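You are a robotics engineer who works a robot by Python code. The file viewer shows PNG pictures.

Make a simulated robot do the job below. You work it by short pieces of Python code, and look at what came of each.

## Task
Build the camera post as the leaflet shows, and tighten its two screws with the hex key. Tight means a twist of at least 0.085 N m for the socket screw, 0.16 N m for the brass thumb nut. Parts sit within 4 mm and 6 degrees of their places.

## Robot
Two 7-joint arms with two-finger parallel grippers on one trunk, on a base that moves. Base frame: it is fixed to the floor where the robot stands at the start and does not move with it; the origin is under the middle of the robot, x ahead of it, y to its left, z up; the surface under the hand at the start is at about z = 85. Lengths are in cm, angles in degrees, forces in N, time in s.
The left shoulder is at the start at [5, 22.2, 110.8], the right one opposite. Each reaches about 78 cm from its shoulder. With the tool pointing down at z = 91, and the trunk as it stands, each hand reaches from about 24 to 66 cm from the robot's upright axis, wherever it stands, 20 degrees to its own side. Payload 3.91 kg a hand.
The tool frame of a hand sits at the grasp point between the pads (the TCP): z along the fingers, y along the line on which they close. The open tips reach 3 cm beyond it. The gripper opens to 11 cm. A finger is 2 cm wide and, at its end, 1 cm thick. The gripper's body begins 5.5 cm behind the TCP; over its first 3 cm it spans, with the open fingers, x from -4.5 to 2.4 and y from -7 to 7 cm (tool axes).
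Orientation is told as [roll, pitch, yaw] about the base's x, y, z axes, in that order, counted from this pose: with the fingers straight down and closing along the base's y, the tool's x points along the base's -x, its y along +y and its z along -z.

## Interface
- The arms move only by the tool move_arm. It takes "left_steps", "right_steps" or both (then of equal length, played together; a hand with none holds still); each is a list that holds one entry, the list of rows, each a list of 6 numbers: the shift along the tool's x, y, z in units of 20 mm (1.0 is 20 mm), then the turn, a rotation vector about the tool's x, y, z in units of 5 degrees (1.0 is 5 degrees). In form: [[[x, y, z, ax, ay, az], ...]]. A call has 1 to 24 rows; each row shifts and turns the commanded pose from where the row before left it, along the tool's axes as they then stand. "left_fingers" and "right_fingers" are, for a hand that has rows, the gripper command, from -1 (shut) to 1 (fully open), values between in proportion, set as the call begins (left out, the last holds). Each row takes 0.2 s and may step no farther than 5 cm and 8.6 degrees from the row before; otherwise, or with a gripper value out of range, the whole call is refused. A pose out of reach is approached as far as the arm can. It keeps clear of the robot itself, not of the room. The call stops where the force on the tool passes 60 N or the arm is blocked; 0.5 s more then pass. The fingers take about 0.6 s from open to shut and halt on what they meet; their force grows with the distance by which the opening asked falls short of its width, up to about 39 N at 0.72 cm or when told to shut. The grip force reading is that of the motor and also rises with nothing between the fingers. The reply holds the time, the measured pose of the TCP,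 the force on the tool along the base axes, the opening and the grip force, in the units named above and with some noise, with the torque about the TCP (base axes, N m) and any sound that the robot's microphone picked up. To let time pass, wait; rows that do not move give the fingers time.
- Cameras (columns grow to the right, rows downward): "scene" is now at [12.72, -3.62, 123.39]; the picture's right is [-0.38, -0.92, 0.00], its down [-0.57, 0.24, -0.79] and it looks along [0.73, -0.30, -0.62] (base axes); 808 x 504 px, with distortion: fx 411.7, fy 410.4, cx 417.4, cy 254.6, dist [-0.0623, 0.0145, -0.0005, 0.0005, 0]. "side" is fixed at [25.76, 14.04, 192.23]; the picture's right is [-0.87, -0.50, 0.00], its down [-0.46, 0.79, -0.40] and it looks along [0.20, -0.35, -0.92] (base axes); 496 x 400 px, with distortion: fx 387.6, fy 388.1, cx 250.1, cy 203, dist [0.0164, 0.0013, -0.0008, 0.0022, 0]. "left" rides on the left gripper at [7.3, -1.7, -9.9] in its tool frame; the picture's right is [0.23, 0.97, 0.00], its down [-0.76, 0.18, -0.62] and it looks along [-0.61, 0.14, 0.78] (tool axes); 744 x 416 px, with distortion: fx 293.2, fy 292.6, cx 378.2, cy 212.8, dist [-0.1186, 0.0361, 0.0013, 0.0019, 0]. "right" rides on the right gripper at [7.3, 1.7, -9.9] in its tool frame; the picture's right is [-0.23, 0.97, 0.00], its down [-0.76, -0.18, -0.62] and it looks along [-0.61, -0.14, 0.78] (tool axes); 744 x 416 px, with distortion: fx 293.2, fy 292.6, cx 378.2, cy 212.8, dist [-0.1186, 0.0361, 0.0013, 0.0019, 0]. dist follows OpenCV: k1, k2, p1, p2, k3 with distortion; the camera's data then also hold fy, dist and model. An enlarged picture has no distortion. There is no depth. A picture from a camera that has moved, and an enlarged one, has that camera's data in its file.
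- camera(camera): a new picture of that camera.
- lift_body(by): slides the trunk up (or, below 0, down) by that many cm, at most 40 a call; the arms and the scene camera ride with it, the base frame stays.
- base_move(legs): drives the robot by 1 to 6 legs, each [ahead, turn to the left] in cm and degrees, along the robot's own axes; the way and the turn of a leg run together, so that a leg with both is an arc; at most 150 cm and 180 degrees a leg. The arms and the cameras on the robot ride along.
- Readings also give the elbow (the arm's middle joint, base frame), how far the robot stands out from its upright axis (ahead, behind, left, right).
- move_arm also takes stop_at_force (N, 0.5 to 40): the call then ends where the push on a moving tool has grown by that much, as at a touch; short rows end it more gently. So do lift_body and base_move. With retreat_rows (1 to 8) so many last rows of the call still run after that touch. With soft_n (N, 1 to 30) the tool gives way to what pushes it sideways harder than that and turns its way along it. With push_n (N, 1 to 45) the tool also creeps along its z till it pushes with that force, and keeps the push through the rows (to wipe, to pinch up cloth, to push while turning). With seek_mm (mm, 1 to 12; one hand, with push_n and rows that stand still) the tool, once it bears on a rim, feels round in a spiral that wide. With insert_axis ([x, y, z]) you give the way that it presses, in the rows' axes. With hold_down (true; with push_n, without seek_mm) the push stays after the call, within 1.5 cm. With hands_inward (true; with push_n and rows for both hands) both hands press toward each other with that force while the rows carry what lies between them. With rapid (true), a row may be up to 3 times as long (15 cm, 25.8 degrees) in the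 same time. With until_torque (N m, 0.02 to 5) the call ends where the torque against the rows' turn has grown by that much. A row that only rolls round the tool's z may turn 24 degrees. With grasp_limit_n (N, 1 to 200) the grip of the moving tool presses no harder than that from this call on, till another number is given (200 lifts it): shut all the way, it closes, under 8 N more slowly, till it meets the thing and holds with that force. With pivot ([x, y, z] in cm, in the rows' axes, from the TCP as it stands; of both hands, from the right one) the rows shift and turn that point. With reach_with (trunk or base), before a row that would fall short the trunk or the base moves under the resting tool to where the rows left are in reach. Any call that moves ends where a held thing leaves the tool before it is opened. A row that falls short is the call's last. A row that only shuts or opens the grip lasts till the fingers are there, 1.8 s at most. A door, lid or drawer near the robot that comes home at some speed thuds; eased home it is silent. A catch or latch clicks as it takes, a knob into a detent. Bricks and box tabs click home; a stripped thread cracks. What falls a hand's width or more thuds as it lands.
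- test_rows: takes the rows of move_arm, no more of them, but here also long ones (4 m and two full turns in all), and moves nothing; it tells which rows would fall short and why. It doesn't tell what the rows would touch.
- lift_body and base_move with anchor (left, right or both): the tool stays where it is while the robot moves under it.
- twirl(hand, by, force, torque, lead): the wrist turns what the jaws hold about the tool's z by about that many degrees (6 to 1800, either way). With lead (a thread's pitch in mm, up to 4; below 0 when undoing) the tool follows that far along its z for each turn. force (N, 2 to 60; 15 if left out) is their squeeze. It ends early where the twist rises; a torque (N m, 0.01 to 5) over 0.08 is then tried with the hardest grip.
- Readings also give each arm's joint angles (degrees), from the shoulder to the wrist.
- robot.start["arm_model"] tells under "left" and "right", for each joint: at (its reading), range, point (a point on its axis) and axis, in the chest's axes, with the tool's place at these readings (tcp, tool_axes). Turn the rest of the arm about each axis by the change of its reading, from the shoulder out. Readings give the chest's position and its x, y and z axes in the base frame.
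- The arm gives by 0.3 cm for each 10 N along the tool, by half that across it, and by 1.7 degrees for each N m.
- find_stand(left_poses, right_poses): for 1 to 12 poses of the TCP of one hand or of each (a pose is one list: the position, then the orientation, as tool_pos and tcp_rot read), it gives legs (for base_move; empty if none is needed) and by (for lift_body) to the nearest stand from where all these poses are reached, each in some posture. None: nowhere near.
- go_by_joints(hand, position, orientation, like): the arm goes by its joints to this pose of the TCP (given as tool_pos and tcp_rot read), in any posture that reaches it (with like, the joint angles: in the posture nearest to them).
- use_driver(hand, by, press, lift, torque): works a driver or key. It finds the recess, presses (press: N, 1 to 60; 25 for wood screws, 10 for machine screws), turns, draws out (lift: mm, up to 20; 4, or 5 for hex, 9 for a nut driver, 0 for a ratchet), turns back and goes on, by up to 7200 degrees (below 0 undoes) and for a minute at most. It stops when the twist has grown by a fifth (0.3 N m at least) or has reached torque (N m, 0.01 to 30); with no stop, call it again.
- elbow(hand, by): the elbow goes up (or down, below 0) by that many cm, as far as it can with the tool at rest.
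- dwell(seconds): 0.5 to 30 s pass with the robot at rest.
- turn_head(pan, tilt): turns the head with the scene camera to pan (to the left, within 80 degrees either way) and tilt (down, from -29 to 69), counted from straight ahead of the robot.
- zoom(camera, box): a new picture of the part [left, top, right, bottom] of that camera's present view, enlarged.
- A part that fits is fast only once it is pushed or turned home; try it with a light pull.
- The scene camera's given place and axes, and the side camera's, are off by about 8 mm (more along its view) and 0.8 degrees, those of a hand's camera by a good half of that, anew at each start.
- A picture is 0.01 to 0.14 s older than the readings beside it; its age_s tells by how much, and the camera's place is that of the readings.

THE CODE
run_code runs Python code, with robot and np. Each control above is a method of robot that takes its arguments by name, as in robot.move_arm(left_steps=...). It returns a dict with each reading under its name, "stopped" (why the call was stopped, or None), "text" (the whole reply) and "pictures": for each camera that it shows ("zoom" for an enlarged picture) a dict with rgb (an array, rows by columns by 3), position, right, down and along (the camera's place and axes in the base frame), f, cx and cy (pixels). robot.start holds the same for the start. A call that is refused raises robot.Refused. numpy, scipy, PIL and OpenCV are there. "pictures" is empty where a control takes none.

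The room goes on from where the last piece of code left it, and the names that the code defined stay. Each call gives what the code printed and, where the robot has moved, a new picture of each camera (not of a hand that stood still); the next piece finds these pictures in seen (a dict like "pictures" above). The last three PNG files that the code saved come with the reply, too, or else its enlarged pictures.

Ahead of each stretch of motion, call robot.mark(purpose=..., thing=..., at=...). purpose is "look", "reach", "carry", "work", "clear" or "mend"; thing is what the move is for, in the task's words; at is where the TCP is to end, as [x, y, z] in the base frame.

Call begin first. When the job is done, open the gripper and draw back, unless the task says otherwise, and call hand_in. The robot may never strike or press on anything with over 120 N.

Request:
begin()

```text
The code runs in /workdir/runs/start0.
time: 0.0
left_tool_pos: [27.85, -2.2, 117.17]
left_tcp_rot: [0.0, 0.1, 0.0]
left_wrist_force: [-0.9, -0.4, 1.1]
left_ft_torque: [-0.02, 0.02, 0.02]
left_opening: 11.01
left_grasp_force: 0.2
left_joint angles: [112.8, 5.5, -62.1, 96.7, -61.2, 114.6, -76.7]
left_elbow: [31.97, 23.32, 123.25]
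right_tool_pos: [31.78, -33.99, 119.82]
right_tcp_rot: [0.1, -0.1, 0.1]
right_wrist_force: [1.0, -0.5, -0.2]
right_ft_torque: [-0.01, 0.01, 0.04]
right_opening: 11.01
right_grasp_force: 0.1
right_joint angles: [-4.1, 124.2, 36.3, 100.4, -48.4, 108.8, -149.8]
right_elbow: [8.07, -46.16, 127.93]
trunk travel left (down, up): [-35.0, 13.2]
robot x, y, heading: [-0.24, -0.1, 0.2]
stands out: [38.6, 29.3, 29.3, 53.5]
chest position: [-0.07, 0.1, 110.79]
chest axes: [[1.0, 0.0, 0.0], [0.0, 1.0, 0.0], [0.0, 0.0, 1.0]]
head pan, tilt: [-22.5, 38.2]
at 0 s; pictures: scene, right, left, side
```

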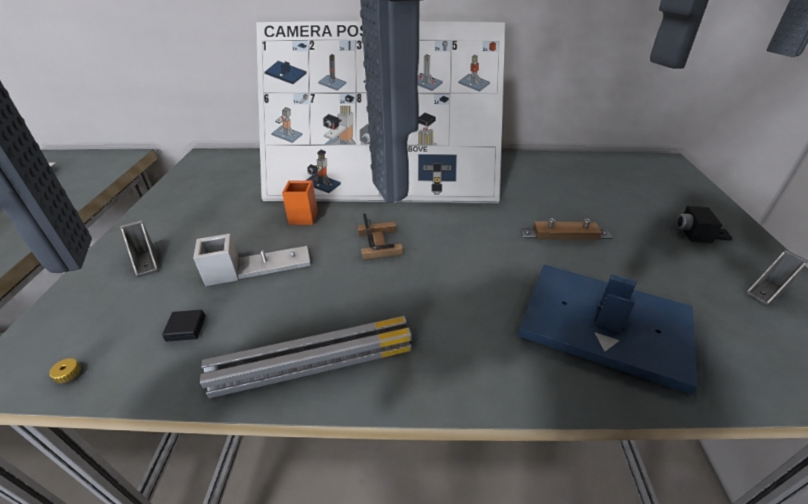

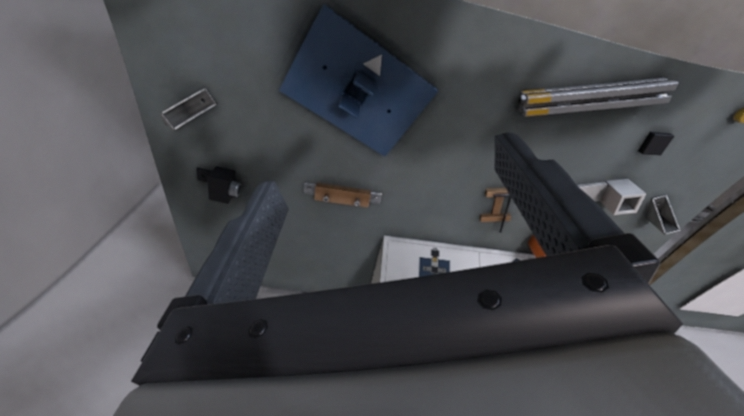

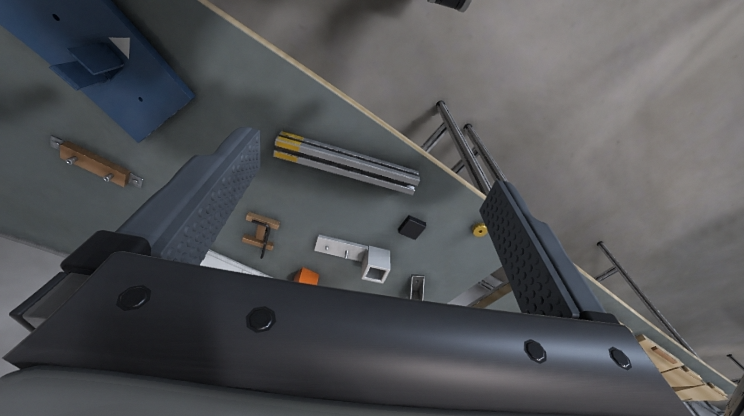

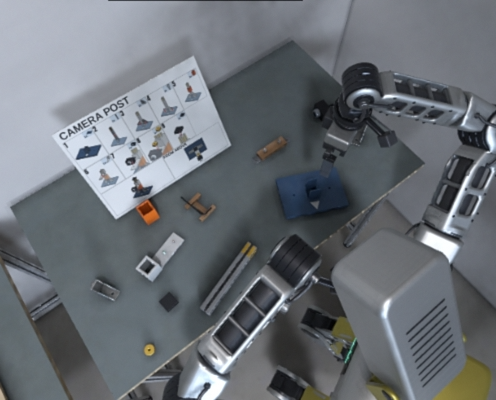

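```python
import numpy as np, cv2
from PIL import Image
def save(p,name): Image.fromarray(np.asarray(p['rgb']).astype(np.uint8)).save(name)
print({k:(v if k not in('pictures','text') else None) for k,v in robot.start.items()})
r=robot.zoom(camera='side',box=[45,50,240,225]); print(r['text']); save(r['pictures']['zoom'],'a.png')
r=robot.zoom(camera='scene',box=[255,15,385,115]); save(r['pictures']['zoom'],'b.png')
r=robot.zoom(camera='scene',box=[255,85,385,205]); save(r['pictures']['zoom'],'c.png')
print({k:(v if k!='rgb' else v.shape) for k,v in r['pictures']['zoom'].items()})
```

```text
{'stopped': None, 'text': None, 'time': 0.0, 'left_tool_pos': [27.85, -2.2, 117.17], 'left_tcp_rot': [0.0, 0.1, 0.0], 'left_wrist_force': [-0.9, -0.4, 1.1], 'left_ft_torque': [-0.02, 0.02, 0.02], 'left_opening': 11.01, 'left_grasp_force': 0.2, 'left_joint angles': [112.8, 5.5, -62.1, 96.7, -61.2, 114.6, -76.7], 'left_elbow': [31.97, 23.32, 123.25], 'right_tool_pos': [31.78, -33.99, 119.82], 'right_tcp_rot': [0.1, -0.1, 0.1], 'right_wrist_force': [1.0, -0.5, -0.2], 'right_ft_torque': [-0.01, 0.01, 0.04], 'right_opening': 11.01, 'right_grasp_force': 0.1, 'right_joint angles': [-4.1, 124.2, 36.3, 100.4, -48.4, 108.8, -149.8], 'right_elbow': [8.07, -46.16, 127.93], 'trunk travel left (down, up)': [-35.0, 13.2], 'robot x, y, heading': [-0.24, -0.1, 0.2], 'stands out': [38.6, 29.3, 29.3, 53.5], 'chest position': [-0.07, 0.1, 110.79], 'chest axes': [[1.0, 0.0, 0.0], [0.0, 1.0, 0.0], [0.0, 0.0, 1.0]], 'head pan, tilt': [-22.5, 38.2], 'pictures': None, 'arm_model': {'left': {'at': [112.84, 5.51, -62.09, 96.7, -61.23, 114.59, -76.66], 'range': [[-66.0, 170.0], [-23.0, 147.0], [-147.0, 147.0], [2.0, 144.0], [-164.0, 164.0], [-115.0, 115.0], [-172.0, 172.0]], 'point': [[5.0, 15.78, 0.0], [5.0, 22.22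, 0.0], [13.19, 23.08, 3.45], [32.09, 23.32, 12.43], [31.96, 15.16, 17.14], [27.85, -2.17, 25.29], [27.85, -2.17, 19.79]], 'axis': [[0.0, -1.0, 0.0], [-0.3881, 0.0, 0.9216], [-0.9173, -0.0961, -0.3863], [0.3844, -0.466, -0.7969], [0.2097, 0.8848, -0.4162], [0.9731, -0.2306, 0.0002], [-0.0002, 0.0001, 1.0]], 'slides': [False, False, False, False, False, False, False], 'tcp': [27.85, -2.17, 6.29], 'tool_axes': [[-1.0, -0.0001, -0.0002], [-0.0001, 1.0, -0.0001], [0.0002, -0.0001, -1.0]]}, 'right': {'at': [-4.12, 124.19, 36.26, 100.43, -48.37, 108.76, -149.85], 'range': [[-66.0, 170.0], [-23.0, 147.0], [-147.0, 147.0], [2.0, 144.0], [-164.0, 164.0], [-115.0, 115.0], [-172.0, 172.0]], 'point': [[5.0, -15.78, 0.0], [5.0, -22.22, 0.0], [5.36, -29.61, 5.0], [7.88, -46.18, 17.54], [15.8, -43.29, 21.76], [31.83, -33.96, 28.06], [31.83, -33.96, 22.56]], 'axis': [[0.0, -1.0, 0.0], [-0.9974, 0.0, 0.0718], [0.0404, -0.8272, 0.5605], [-0.542, 0.4532, 0.7078], [0.8183, 0.4765, 0.3215], [-0.5033, 0.8641, 0.0], [-0.0002, -0.0001, -1.0]], 'slides': [False, False, False, False, False, False, False], 'tcp': [31.83, -33.96, 9.06], 'tool_axes': [[-1.0, -0.0011, 0.0002], [-0.0011, 1.0, -0.0001], [-0.0002, -0.0001, -1.0]]}}}
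2.26 times; it has an f, cx and cy of its own
{'position': array([ 12.72,  -3.62, 123.39]), 'right': array([-0.3834, -0.9236,  0.    ]), 'down': array([-0.5717,  0.2373, -0.7854]), 'along': array([ 0.7254, -0.3011, -0.619 ]), 'f': 1686.9, 'cx': 809.8, 'cy': 710.7, 'age_s': 0.041, 'rgb': (507, 808, 3)}
at 0 s; pictures: a.png, b.png, c.png
```

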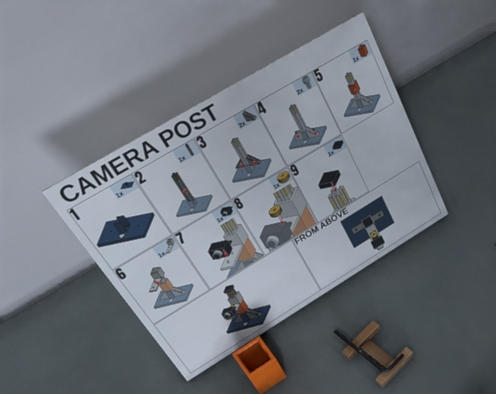

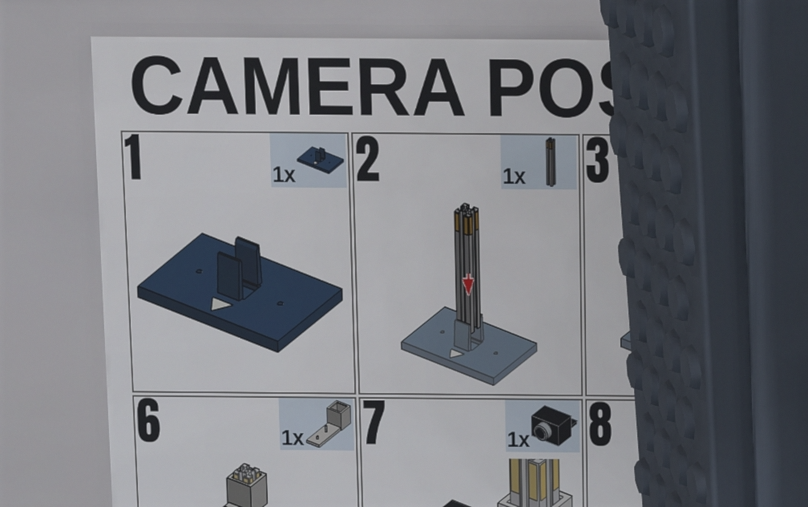

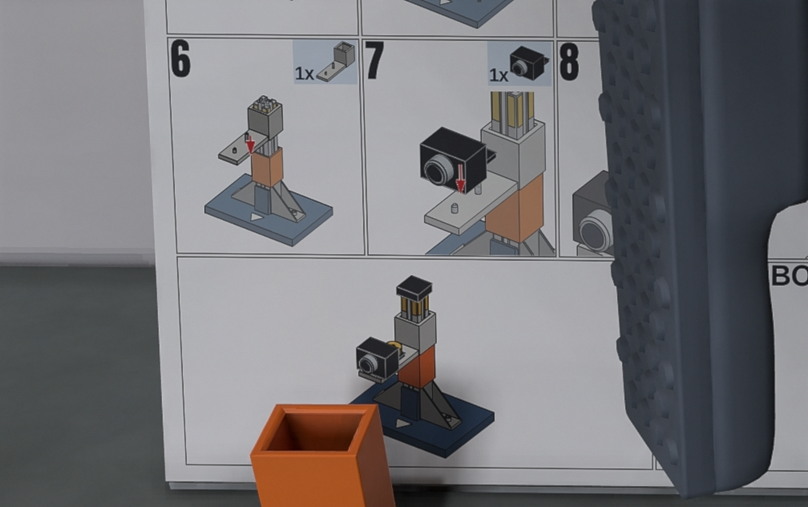

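```python
def zoom(cam,box,name,scale=1):
    r=robot.zoom(camera=cam,box=box); p=r['pictures']['zoom']
    im=Image.fromarray(np.asarray(p['rgb']).astype(np.uint8))
    if scale!=1: im=im.resize((int(im.width*scale),int(im.height*scale)),Image.LANCZOS)
    im.save(name); return p
zoom('scene',[405,30,510,100],'a.png')
zoom('scene',[400,90,505,200],'b.png')
zoom('side',[110,75,185,140],'c.png',2)
```

```text
at 0 s; pictures: a.png, b.png, c.png
```

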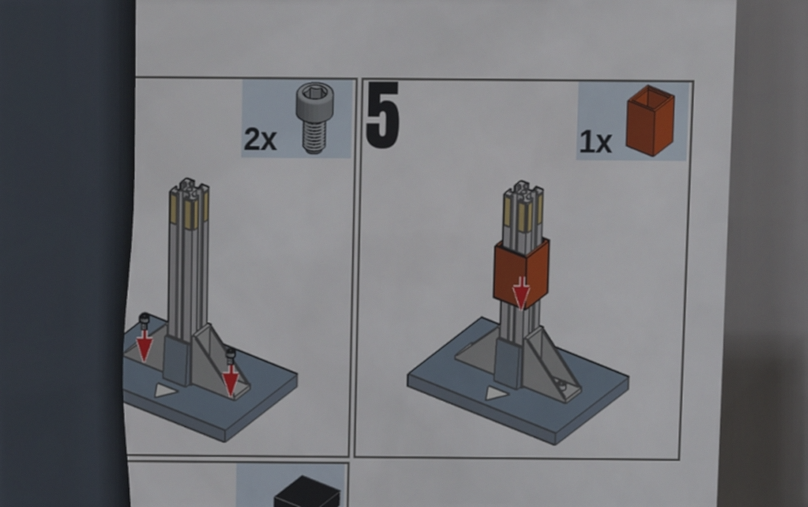

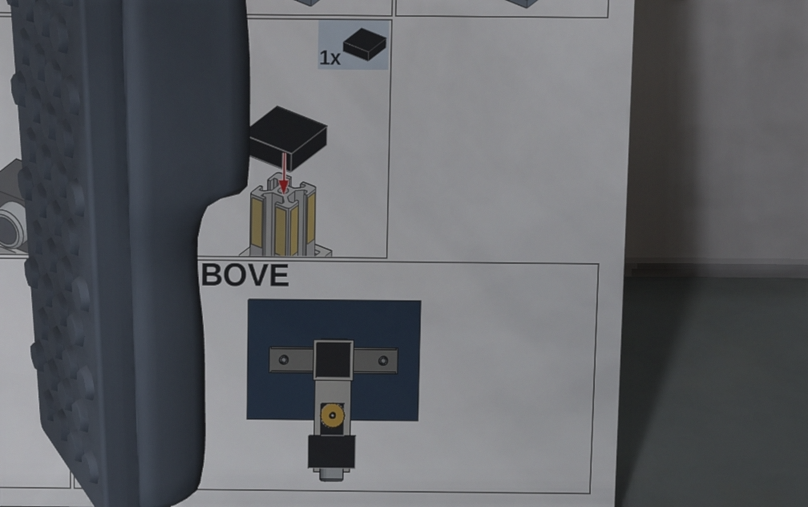

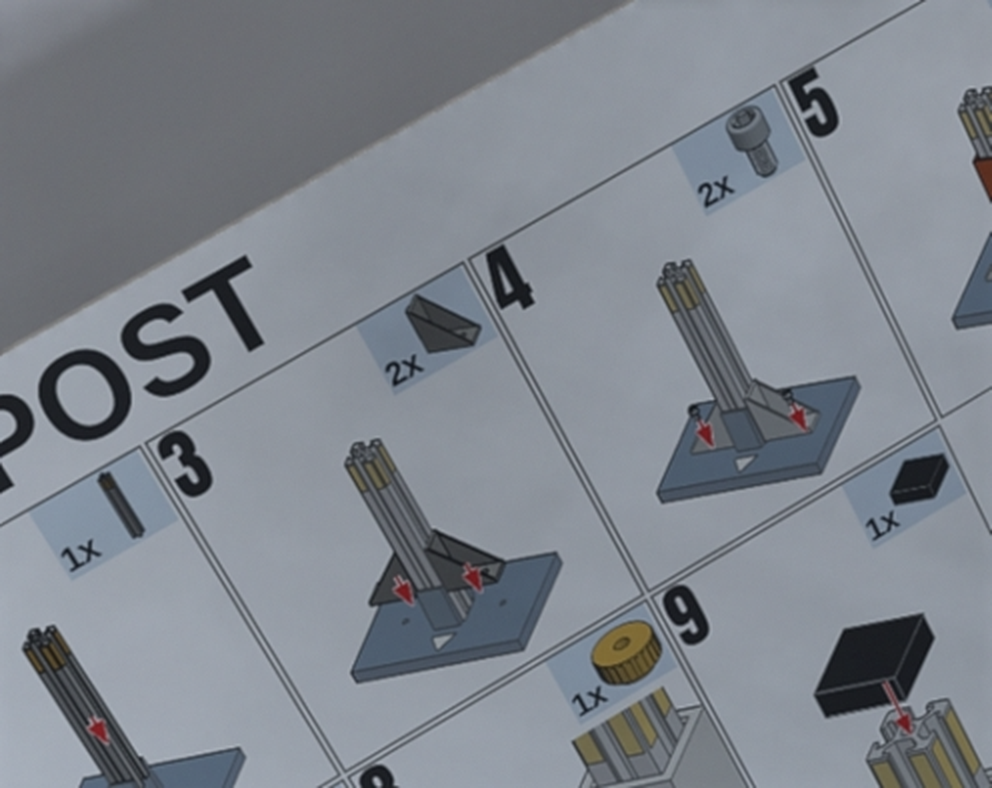

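```python
zoom('side',[120,115,195,175],'a.png',2)
zoom('scene',[500,200,640,260],'b.png')
zoom('scene',[510,255,720,400],'c.png')
```

```text
at 0 s; pictures: a.png, b.png, c.png
```

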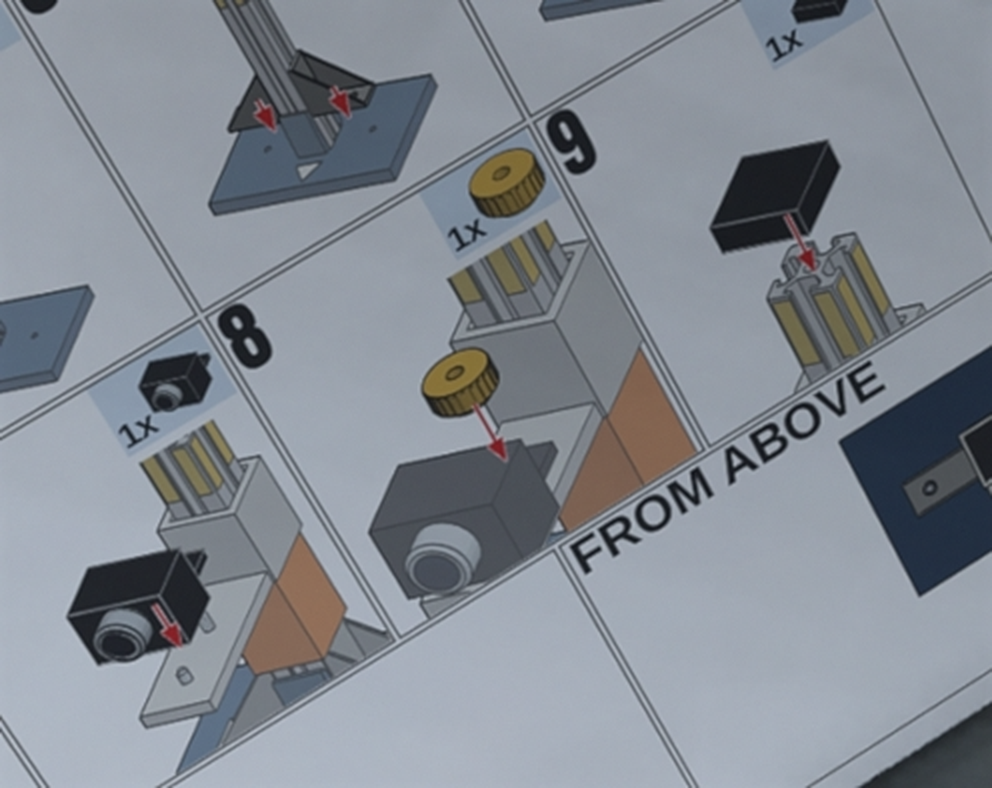

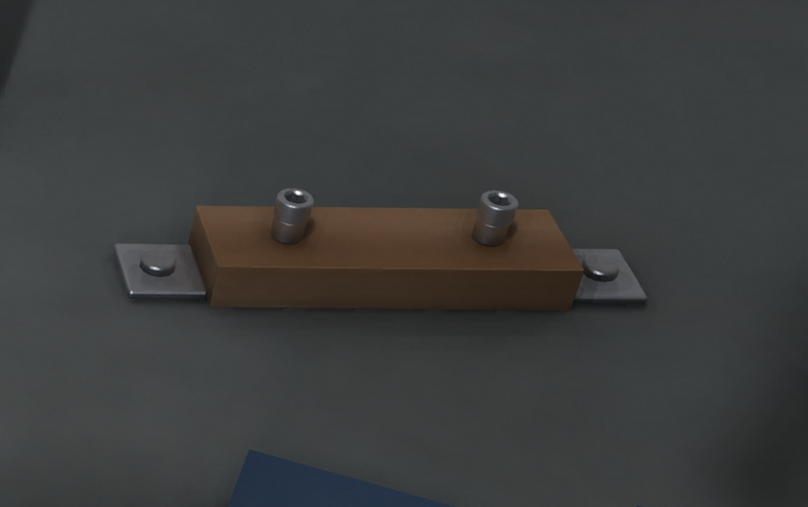

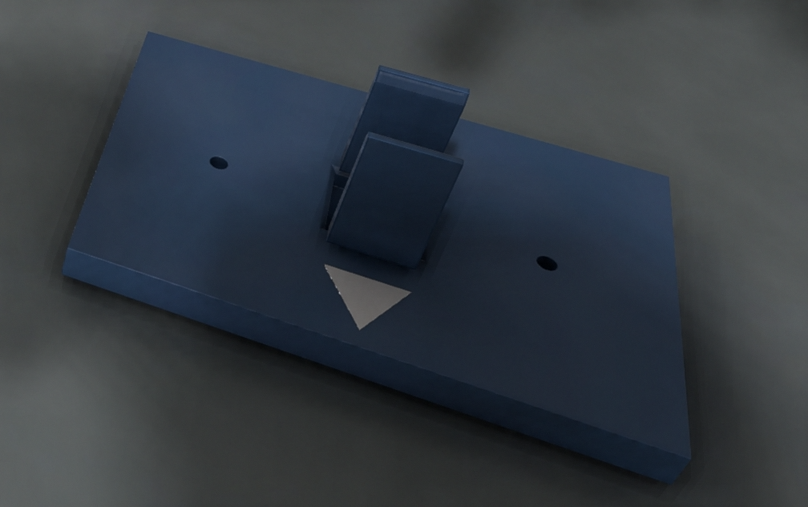

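```python
zoom('scene',[110,170,325,300],'a.png')
zoom('scene',[340,200,425,270],'b.png')
zoom('scene',[660,190,808,315],'c.png')
```

```text
at 0 s; pictures: a.png, b.png, c.png
```

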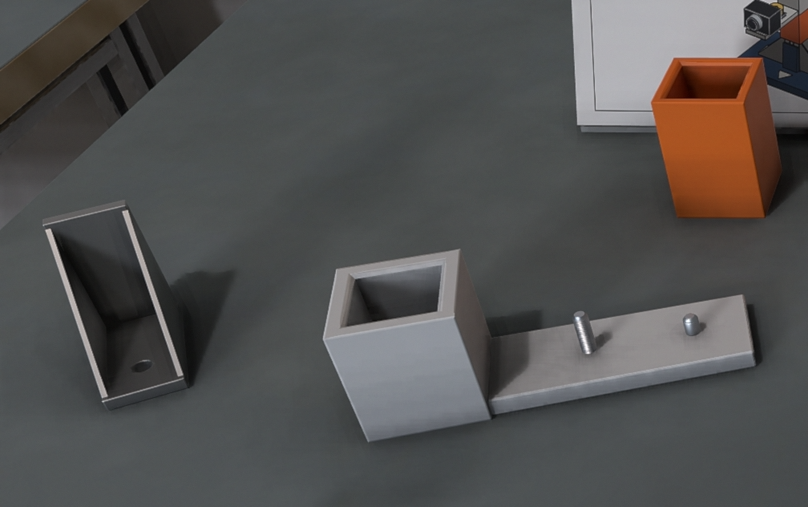

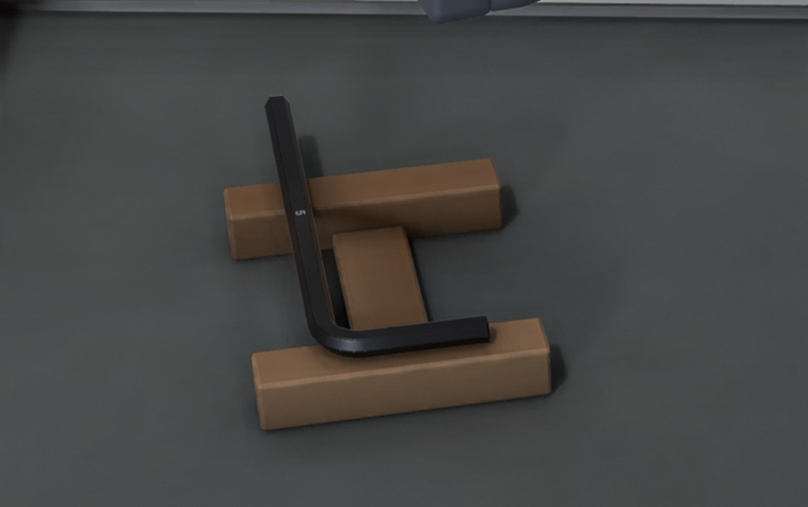

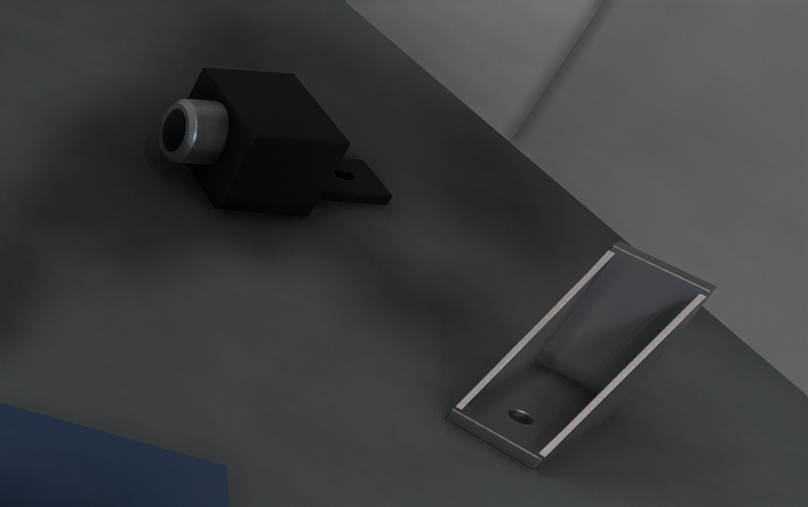

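```python
Z={}
Z['post']=zoom('scene',[190,290,425,410],'a.png')
Z['cap']=zoom('scene',[40,295,215,400],'b.png')
Z['fin']=zoom('scene',[285,140,365,200],'c.png')
for k,p in robot.start['pictures'].items(): print(k,{a:(b if a!='rgb' else b.shape) for a,b in p.items()})
```

```text
scene {'position': array([ 12.72,  -3.62, 123.39]), 'right': array([-0.3834, -0.9236,  0.    ]), 'down': array([-0.5717,  0.2373, -0.7854]), 'along': array([ 0.7254, -0.3011, -0.619 ]), 'f': 411.7, 'cx': 417.4, 'cy': 254.6, 'fy': 410.4, 'dist': array([-0.0623,  0.0145, -0.0005,  0.0005,  0.    ]), 'model': 'radial', 'age_s': 0.041, 'rgb': (504, 808, 3)}
right {'position': array([ 24.42, -32.03, 129.79]), 'right': array([2.273e-01, 9.738e-01, 4.000e-04]), 'down': array([ 0.7622, -0.1782,  0.6224]), 'along': array([ 0.6061, -0.1412, -0.7827]), 'f': 293.2, 'cx': 378.2, 'cy': 212.8, 'fy': 292.6, 'dist': array([-0.1186,  0.0361,  0.0013,  0.0019,  0.    ]), 'model': 'radial', 'age_s': 0.048, 'rgb': (416, 744, 3)}
left {'position': array([ 20.45,  -3.91, 126.94]), 'right': array([-2.269e-01,  9.739e-01, -2.000e-04]), 'down': array([0.7618, 0.1775, 0.623 ]), 'along': array([ 0.6068,  0.1412, -0.7822]), 'f': 293.2, 'cx': 378.2, 'cy': 212.8, 'fy': 292.6, 'dist': array([-0.1186,  0.0361,  0.0013,  0.0019,  0.    ]), 'model': 'radial', 'age_s': 0.019, 'rgb': (416, 744, 3)}
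side {'position': array([ 25.76,  14.04, 192.23]), 'right': array([-0.8665, -0.4993,  0.    ]), 'down': array([-0.4574,  0.7938, -0.4009]), 'along': array([ 0.2002, -0.3474, -0.9161]), 'f': 387.6, 'cx': 250.1, 'cy': 203.0, 'fy': 388.1, 'dist': array([ 0.0164,  0.0013, -0.0008,  0.0022,  0.    ]), 'model': 'radial', 'age_s': 0.101, 'rgb': (400, 496, 3)}
at 0 s; pictures: a.png, b.png, c.png
```

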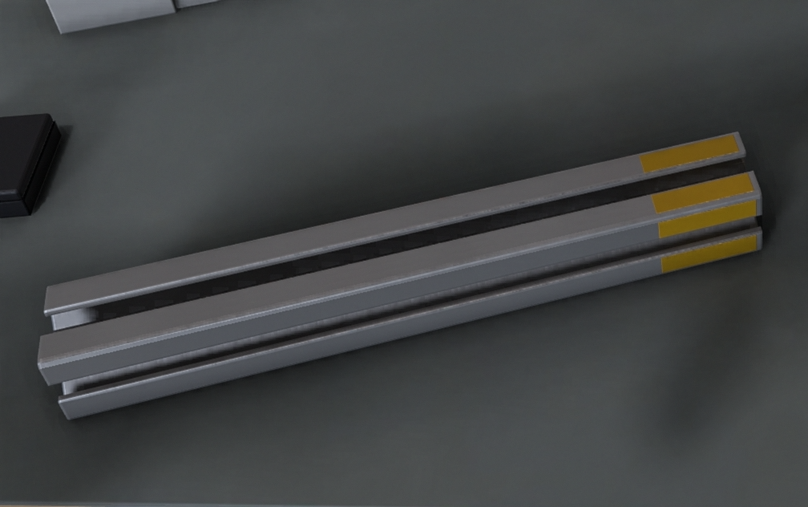

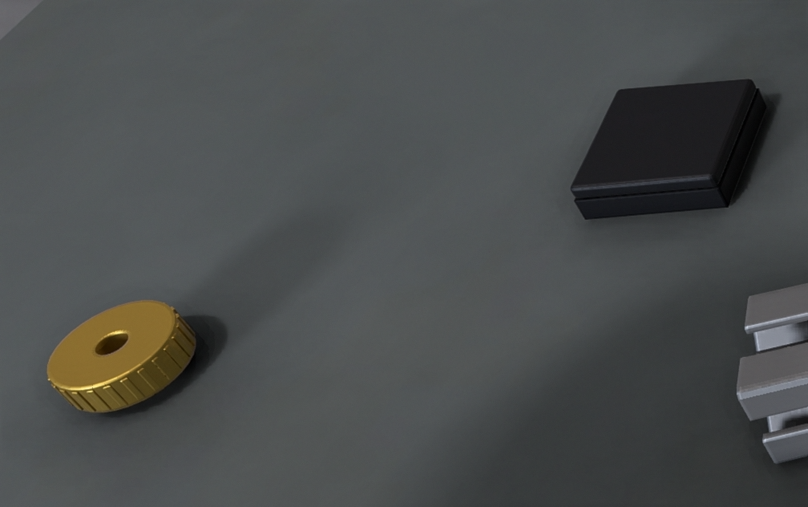

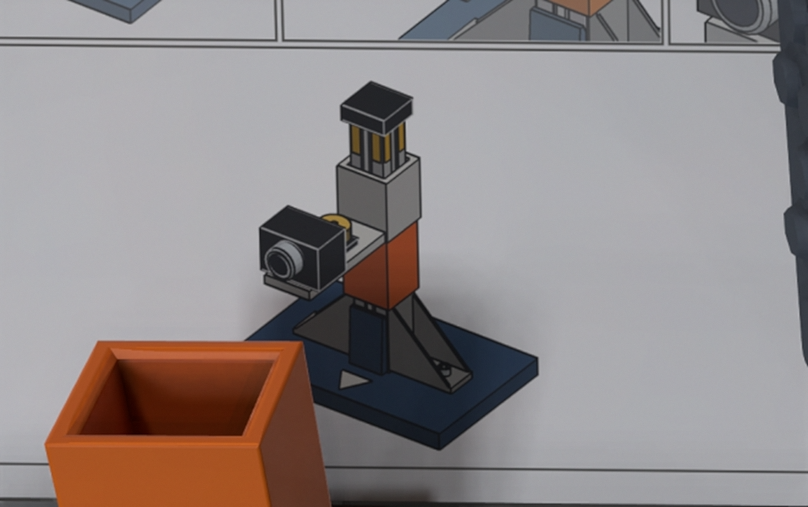

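```python
Z['rbase']=zoom('right',[270,0,450,160],'a.png')
Z['rscrew']=zoom('right',[290,160,400,225],'b.png')
Z['rcam']=zoom('right',[150,75,270,215],'c.png')
```

```text
at 0 s; pictures: a.png, b.png, c.png
```

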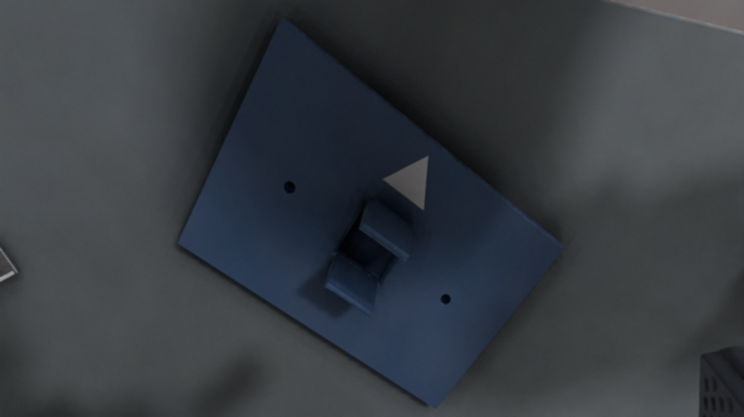

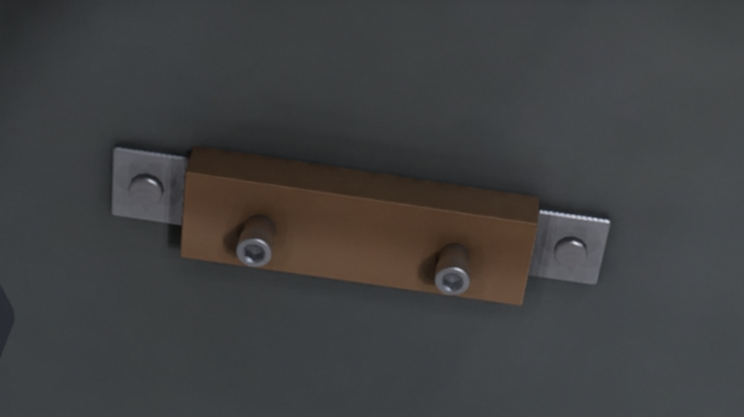

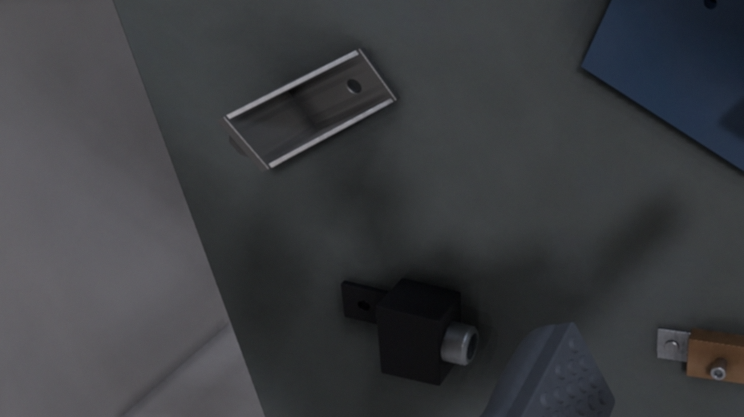

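```python
Z['lpost']=zoom('left',[265,115,430,205],'a.png')
Z['lkey']=zoom('left',[220,200,325,290],'b.png')
Z['larm']=zoom('left',[305,205,495,305],'c.png')
```

```text
at 0 s; pictures: a.png, b.png, c.png
```

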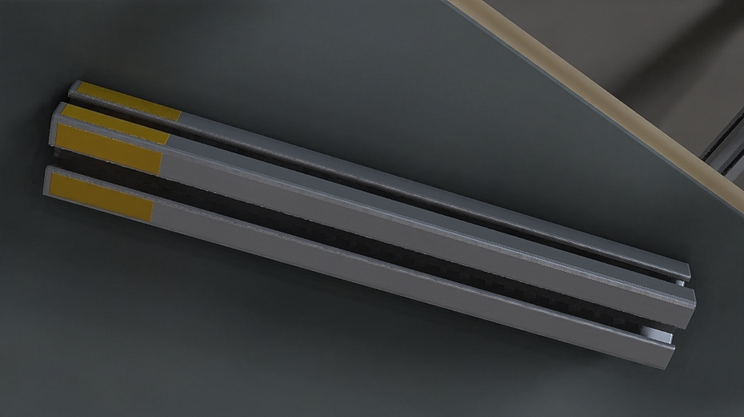

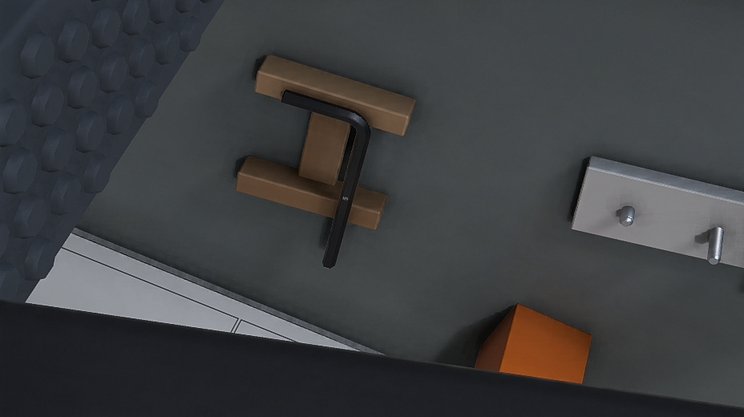

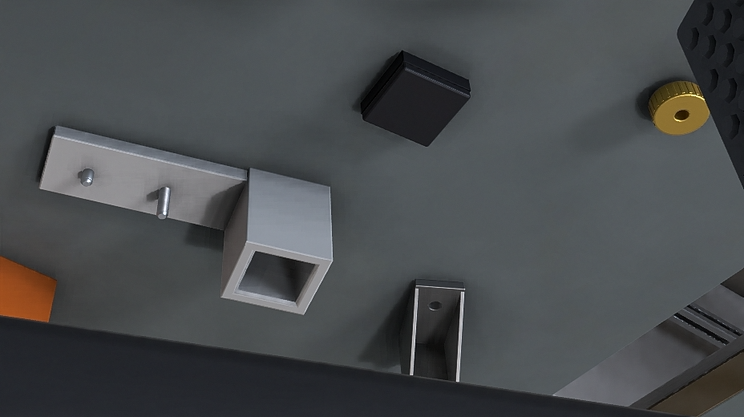

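```python
from scipy.spatial.transform import Rotation as Rot
from scipy.optimize import least_squares
np.set_printoptions(precision=2,suppress=True,linewidth=160)
def zz(cam,box):
    p=robot.zoom(camera=cam,box=box)['pictures']['zoom']; p['cam']=cam; return p
for k,c in dict(post='scene',cap='scene',rbase='right',rscrew='right',rcam='right',lpost='left',lkey='left',larm='left').items(): Z[k]['cam']=c
Z['sscrew']=zz('scene',[500,200,640,260]); Z['sbase']=zz('scene',[510,255,720,400])
Z['sarm']=zz('scene',[110,170,325,300]); Z['skey']=zz('scene',[340,200,425,270]); Z['scam']=zz('scene',[660,190,808,315])
def camR(p): 
    M=np.array([p['right'],p['down'],p['along']],float).T
    U,_,Vt=np.linalg.svd(M); return U@Vt
def undist(p,u,v):
    fx=p['f']; fy=p.get('fy',fx)
    if 'dist' in p and p['dist'] is not None:
        K=np.array([[fx,0,p['cx']],[0,fy,p['cy']],[0,0,1.]])
        q=cv2.undistortPointsIter(np.array([[[u,v]]],float),K,np.array(p['dist'],float),None,None,(3,50,1e-9))[0,0]; return np.array([q[0],q[1],1.])
    return np.array([(u-p['cx'])/fx,(v-p['cy'])/fy,1.])
Z['dbase']=zoom('side',[265,130,365,225],'a.png',1.5); Z['dbase']['cam']='side'
Z['darm']=zoom('side',[85,185,225,315],'b.png',1.5); Z['darm']['cam']='side'
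Z['dpost']=zoom('side',[135,235,265,360],'c.png',1.5); Z['dpost']['cam']='side'
print({k:(v['rgb'].shape,v['f']) for k,v in Z.items()})
```

```text
{'post': ((507, 808, 3), 1377.3), 'cap': ((507, 808, 3), 1728.3), 'fin': ((507, 808, 3), 3403.0), 'rbase': ((417, 744, 3), 688.8), 'rscrew': ((417, 744, 3), 1847.4), 'rcam': ((417, 744, 3), 794.6), 'lpost': ((417, 744, 3), 1284.7), 'lkey': ((417, 744, 3), 1298.6), 'larm': ((417, 744, 3), 1120.8), 'sscrew': ((507, 808, 3), 2312.2), 'sbase': ((507, 808, 3), 1379.9), 'sarm': ((507, 808, 3), 1473.1), 'skey': ((507, 808, 3), 2957.8), 'scam': ((507, 808, 3), 1584.5), 'dbase': ((394, 496, 3), 1611.1), 'darm': ((394, 496, 3), 1177.6), 'dpost': ((394, 496, 3), 1226.7)}
at 0 s; pictures: a.png, b.png, c.png
```

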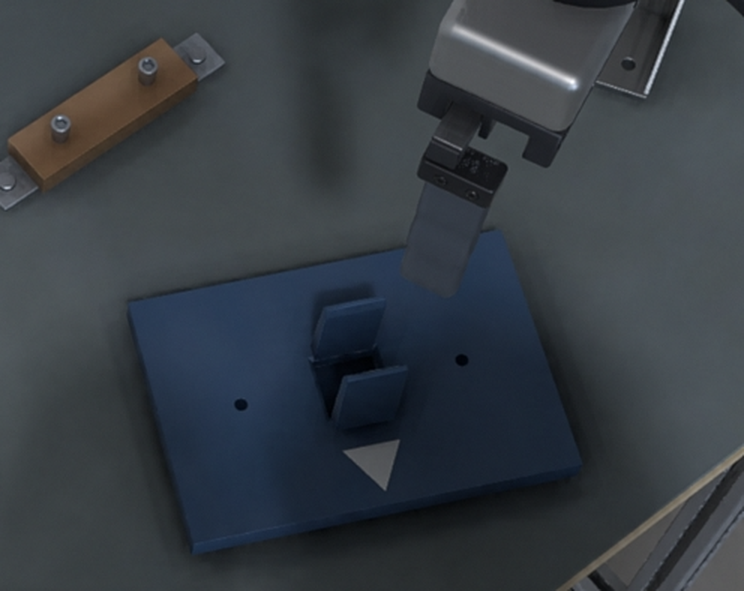

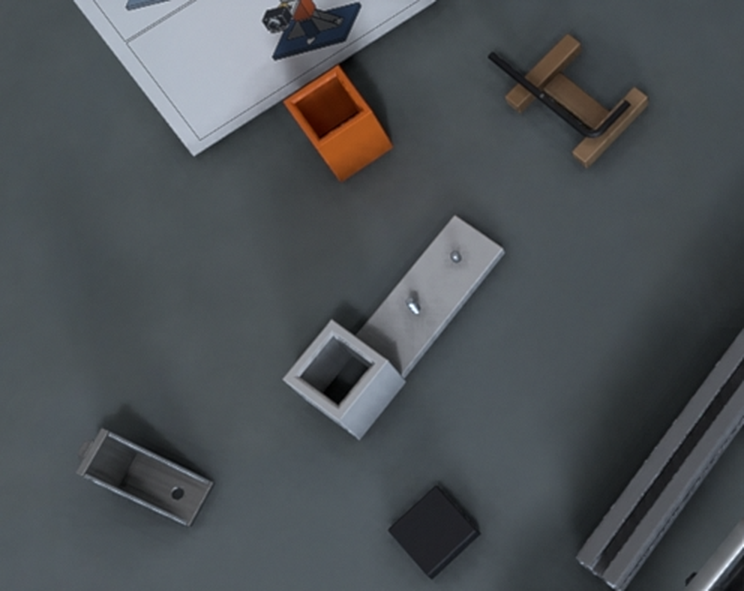

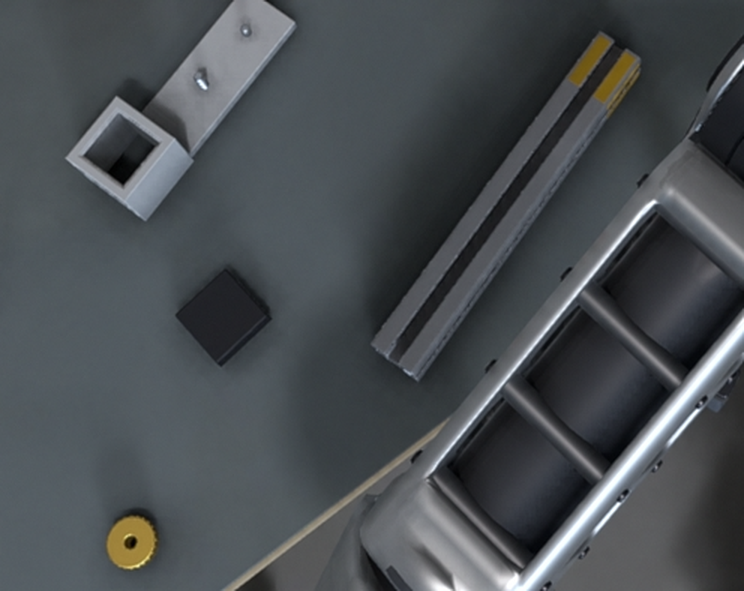

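```python
OB={
'bFL':[('sbase',148,32),('rbase',434,407),('dbase',129,301)],
'bFR':[('sbase',669,177),('rbase',178,243),('dbase',499,230)],
'bNR':[('sbase',690,460),('dbase',581,464)],
'bNL':[('sbase',67,248),('dbase',192,545)],
'hL':[('sbase',218.5,162.5),('rbase',446,299),('dbase',241,404.5)],
'hR':[('sbase',547,263),('rbase',289.5,187),('dbase',461.5,360)],
'tT':[('sbase',360,330),('rbase',429,155),('dbase',386,491)],
'tL':[('sbase',324,264),('rbase',424,210),('dbase',343,451)],
'tR':[('sbase',411,292),('rbase',383,179),('dbase',400,439)],
'sL':[('sscrew',294.5,197),('rscrew',452,281),('dbase',60,124)],
'sR':[('sscrew',499,200),('rscrew',253.5,251),('dbase',148,66)],
'kFL':[('sscrew',197,207),('rscrew',523,304),('dbase',8,141)],
'kFR':[('sscrew',550,210),('rscrew',182,257),('dbase',163,39)],
'kNL':[('sscrew',217,266),('rscrew',537,222),('dbase',42,178)],
'kNR':[('sscrew',583,269),('rscrew',186,171),('dbase',198,76)],
'gRh':[('scam',520.5,416),('rcam',354,86),('dbase',628.5,64)],
'gLh':[('sarm',141,366),('larm',435,305),('darm',177.5,493)],
'cFL':[('sarm',336,268),('larm',304,315),('darm',283,379)],
'cFR':[('sarm',460,250),('larm',221,297),('darm',332,320)],
'cNR':[('sarm',455,317),('larm',246,241),('darm',388,361)],
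'cNL':[('sarm',324,338),('larm',333,260),('darm',340,420)],
'pin':[('sarm',691,317),('larm',87,180),('lkey',627,218),('darm',456,257)],
'stud':[('sarm',579,314),('larm',162,216),('lkey',714,260),('darm',412,309)],
'shF':[('sarm',744,295),('larm',40,188),('darm',455,215)],
'shN':[('sarm',754,352),('larm',54,134),('darm',504,249)],
'nut':[('cap',112,342),('larm',682,115),('dpost',130,542)],
'capFL':[('cap',618,90),('larm',427,146),('darm',388,530)],
'capNL':[('cap',571,189),('larm',470,96),('darm',431,573)],
'capFR':[('cap',752,79),('larm',363,119)],
'capNR':[('cap',714,180),('larm',406,67)],
'pYF':[('post',739,132),('lpost',43,194),('dpost',600,32)],
'pYN':[('post',755,172),('lpost',52,119),('dpost',640,57)],
'pPF':[('post',47,287),('lpost',668,370),('dpost',371,344)],
'pPN':[('post',38,362),('lpost',695,306),('dpost',414,374)],
'keyL':[('skey',277,99),('lkey',329,266),('darm',491,55)],
'keyS':[('skey',488,326),('lkey',283,97),('darm',628,102)],
'key5':[('skey',300,213),('lkey',345.5,198.5),('darm',542,96)],
}
def fixuv(k,u,v):
    if Z[k]['cam']=='side': return (u+.5)/1.5-.5,(v+.5)/1.5-.5
    return u,v
cams=['scene','side','left','right']
CE={c:np.zeros(6) for c in cams}   # error in the camera's own axes: shift cm, rotvec deg
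def pose(p,ce=None):
    e=(CE if ce is None else ce)[p['cam']]; R=camR(p)
    return np.array(p['position'],float)+R@e[:3], R@Rot.from_rotvec(np.radians(e[3:])).as_matrix()
def ray(p,u,v,ce=None):
    o,R=pose(p,ce); d=R@undist(p,u,v); return o,d/np.linalg.norm(d)
def proj(p,X,ce=None):
    o,R=pose(p,ce); q=(np.asarray(X,float)-o)@R; x=q[...,0]/q[...,2]; y=q[...,1]/q[...,2]
    if 'dist' in p and p['dist'] is not None:
        k1,k2,p1,p2,k3=p['dist']; r2=x*x+y*y; s=1+k1*r2+k2*r2*r2+k3*r2**3
        x,y=x*s+2*p1*x*y+p2*(r2+2*x*x), y*s+p1*(r2+2*y*y)+2*p2*x*y
    return np.stack([p['f']*x+p['cx'],p.get('fy',p['f'])*y+p['cy']],-1)
def onz(p,u,v,z):
    o,d=ray(p,u,v); return o+d*(z-o[2])/d[2]
def tri(obs):
    A=np.zeros((3,3));b=np.zeros(3)
    for p,u,v in obs:
        o,d=ray(p,u,v); M=np.eye(3)-np.outer(d,d); A+=M;b+=M@o
    return np.linalg.solve(A,b)
names=list(OB)
X0=np.array([tri([(Z[k],*fixuv(k,u,v)) for k,u,v in OB[n]]) for n in names])
def res(x):
    ce={c:x[6*i:6*i+6] for i,c in enumerate(cams)}; X=x[24:].reshape(-1,3); r=[]
    for n,P in zip(names,X):
        for k,u,v in OB[n]: r+=list((proj(Z[k],P,ce)-fixuv(k,u,v))/1.2)
    for c in cams:
        s=(0.5,0.5) if c in('scene','side') else (0.28,0.28)
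        r+=list(ce[c][:3]/s[0]/np.array([1,1,1.5]))+list(ce[c][3:]/s[1])
    P=dict(zip(names,X))
    for g in (['bFL','bFR','bNR','bNL','hL','hR','tT','tL','tR'],['cFL','cFR','cNR','cNL'],['pYF','pYN','pPF','pPN'],['kFL','kFR','kNL','kNR'],['gRh','gLh']):
        zs=np.array([P[n][2] for n in g]); r+=list((zs-zs.mean())/0.03)
    return np.array(r)
s=least_squares(res,np.r_[np.zeros(24),X0.ravel()],loss='soft_l1')
for i,c in enumerate(cams): CE[c]=s.x[6*i:6*i+6]; print(c,CE[c])
P=dict(zip(names,s.x[24:].reshape(-1,3)))
for n in names: print(n,P[n],[ (k,np.round(proj(Z[k],P[n])-fixuv(k,u,v),1).tolist()) for k,u,v in OB[n]])
```

```text
scene [-0.45 -0.12 -0.11 -0.34  0.12 -0.17]
side [ 0.19  0.09  0.26 -0.07 -0.31  0.49]
left [ 0.03  0.02  0.62  0.05 -0.1  -0.02]
right [-0.18  0.02 -0.41 -0.01  0.14 -0.12]
bFL [ 46.13 -36.08  87.32] [('sbase', [1.3, -0.3]), ('rbase', [1.3, 1.1]), ('dbase', [-0.1, 1.3])]
bFR [ 32.14 -48.59  87.32] [('sbase', [-0.5, -0.4]), ('rbase', [-0.0, -0.6]), ('dbase', [1.0, -0.3])]
bNR [ 23.54 -38.95  87.32] [('sbase', [0.0, -0.5]), ('dbase', [0.5, 1.0])]
bNL [ 37.59 -26.42  87.32] [('sbase', [-0.3, -0.2]), ('dbase', [0.8, -0.1])]
hL [ 38.94 -33.88  87.33] [('sbase', [-0.1, 0.1]), ('rbase', [-0.4, -0.1]), ('dbase', [-0.4, 0.2])]
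hR [ 30.8  -41.18  87.33] [('sbase', [0.0, -0.1]), ('rbase', [-0.1, -0.1]), ('dbase', [-0.1, 0.1])]
tT [ 31.   -33.23  87.33] [('sbase', [-0.3, 0.4]), ('rbase', [-1.1, 0.0]), ('dbase', [-0.4, 0.1])]
tL [ 33.65 -34.09  87.33] [('sbase', [-0.3, 0.1]), ('rbase', [-0.7, -0.2]), ('dbase', [-0.3, 0.1])]
tR [ 31.59 -35.95  87.33] [('sbase', [0.1, 0.0]), ('rbase', [-0.3, -0.1]), ('dbase', [-0.6, 0.3])]
sL [ 53.63 -42.74  88.4 ] [('sscrew', [0.3, 0.3]), ('rscrew', [0.4, 0.2]), ('dbase', [-0.0, -0.7])]
sR [ 51.4  -47.84  88.39] [('sscrew', [0.4, 0.4]), ('rscrew', [0.4, 0.3]), ('dbase', [-0.1, -0.3])]
kFL [ 55.75 -41.27  87.14] [('sscrew', [-1.0, -0.4]), ('rscrew', [-0.6, -0.9]), ('dbase', [0.2, -0.6])]
kFR [ 51.86 -50.38  87.15] [('sscrew', [-1.1, -0.4]), ('rscrew', [-1.0, -2.1]), ('dbase', [-0.8, -0.7])]
kNL [ 53.11 -40.14  87.13] [('sscrew', [1.3, 0.1]), ('rscrew', [1.2, 1.6]), ('dbase', [0.9, 1.2])]
kNR [ 49.2  -49.23  87.14] [('sscrew', [0.4, 0.5]), ('rscrew', [0.2, 0.6]), ('dbase', [-0.4, 0.4])]
gRh [ 30.58 -61.24  86.23] [('scam', [0.3, -0.1]), ('rcam', [0.3, -0.2]), ('dbase', [-0.6, -0.2])]
gLh [68.51 15.86 86.23] [('sarm', [0.5, -0.0]), ('larm', [0.4, 0.1]), ('darm', [-0.2, 0.5])]
cFL [65.43  7.44 90.73] [('sarm', [0.1, 0.1]), ('larm', [0.0, -0.2]), ('darm', [-0.5, 0.0])]
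cFR [64.97  3.1  90.73] [('sarm', [0.0, -0.7]), ('larm', [0.3, -0.5]), ('darm', [0.1, 0.0])]
cNR [60.65  3.48 90.73] [('sarm', [0.0, -0.5]), ('larm', [0.5, -0.3]), ('darm', [0.3, -0.3])]
cNL [61.07  7.8  90.73] [('sarm', [-0.0, 0.3]), ('larm', [-0.5, 0.2]), ('darm', [-0.3, 0.5])]
pin [61.91 -4.43 87.3 ] [('sarm', [-0.3, 2.4]), ('larm', [-0.1, 0.3]), ('lkey', [-0.3, 1.2]), ('darm', [1.0, -0.5])]
stud [62.28 -0.48 88.49] [('sarm', [0.1, -0.2]), ('larm', [0.5, -0.5]), ('lkey', [0.3, 0.1]), ('darm', [0.2, -5.0])]
shF [63.88 -6.74 86.46] [('sarm', [-0.5, -0.1]), ('larm', [-0.8, -0.4]), ('darm', [-0.1, 0.2])]
shN [59.9  -6.4  86.53] [('sarm', [-0.4, 0.2]), ('larm', [-0.5, 0.1]), ('darm', [0.1, -0.1])]
nut [51.33 22.42 87.14] [('cap', [-0.1, 0.2]), ('larm', [-0.2, 0.2]), ('dpost', [0.1, -0.2])]
capFL [56.15 11.42 86.97] [('cap', [0.4, 0.0]), ('larm', [0.8, 0.3]), ('darm', [0.0, -0.0])]
capNL [52.46 12.33 87.12] [('cap', [0.5, -0.4]), ('larm', [0.6, -0.2]), ('darm', [-0.2, 1.6])]
capFR [55.07  7.86 87.06] [('cap', [0.1, -0.0]), ('larm', [0.1, 0.0])]
capNR [51.84  8.96 86.64] [('cap', [-0.6, 0.0]), ('larm', [-1.6, -0.3])]
pYF [ 43.24 -14.3   88.81] [('post', [-0.7, -0.6]), ('lpost', [-0.1, -0.4]), ('dpost', [1.1, -0.3])]
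pYN [ 40.61 -14.02  88.82] [('post', [4.2, 16.8]), ('lpost', [0.4, 2.1]), ('dpost', [-1.0, -0.2])]
pPF [45.29  7.44 88.81] [('post', [-1.3, -0.5]), ('lpost', [-1.2, -0.5]), ('dpost', [0.9, 0.2])]
pPN [42.52  7.62 88.82] [('post', [0.5, 0.1]), ('lpost', [1.0, 0.1]), ('dpost', [-0.3, -0.6])]
keyL [ 67.69 -16.9   87.42] [('skey', [-0.5, 0.1]), ('lkey', [-1.1, -0.2]), ('darm', [0.2, -0.3])]
keyS [ 58.21 -18.47  87.26] [('skey', [0.0, -0.1]), ('lkey', [0.0, -0.1]), ('darm', [-0.1, -0.0])]
key5 [ 63.21 -16.06  87.45] [('skey', [0.1, -0.1]), ('lkey', [0.4, -0.2]), ('darm', [-0.0, -0.2])]
at 0 s; pictures: none, as the robot has not moved
```

```python
import time
def crop(p,box,name,scale=3,gamma=1.0,grid=0):
    a=np.asarray(p['rgb']).astype(float)
    if gamma!=1: a=255*(a/255)**gamma
    im=Image.fromarray(a.clip(0,255).astype(np.uint8)).crop(box); im=im.resize((int(im.width*scale),int(im.height*scale)),Image.BICUBIC)
    if grid:
        a=np.array(im)
        for x in range((box[0]//grid+1)*grid,box[2],grid):
            X=int((x-box[0]+.5)*scale); cv2.line(a,(X,0),(X,8),(0,255,0),1); cv2.putText(a,str(x),(X-12,20),0,0.4,(0,255,0),1)
            for y in range((box[1]//grid+1)*grid,box[3],grid): cv2.circle(a,(X,int((y-box[1]+.5)*scale)),1,(0,255,0),-1)
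        for y in range((box[1]//grid+1)*grid,box[3],grid):
            Y=int((y-box[1]+.5)*scale); cv2.line(a,(0,Y),(8,Y),(0,255,0),1); cv2.putText(a,str(y),(10,Y+4),0,0.4,(0,255,0),1)
        im=Image.fromarray(a)
    im.save(name)
crop(Z['sscrew'],(240,170,350,260),'a.png',8,0.7,20)
Z['sgR']=zz('scene',[735,240,808,312]); crop(Z['sgR'],(100,0,720,507),'b.png',1.6,0.7,50)
Z['sgL']=zz('scene',[105,215,175,282]); crop(Z['sgL'],(150,0,700,507),'c.png',1.6,0.7,50)
```

```text
at 0 s; pictures: a.png, b.png, c.png
```

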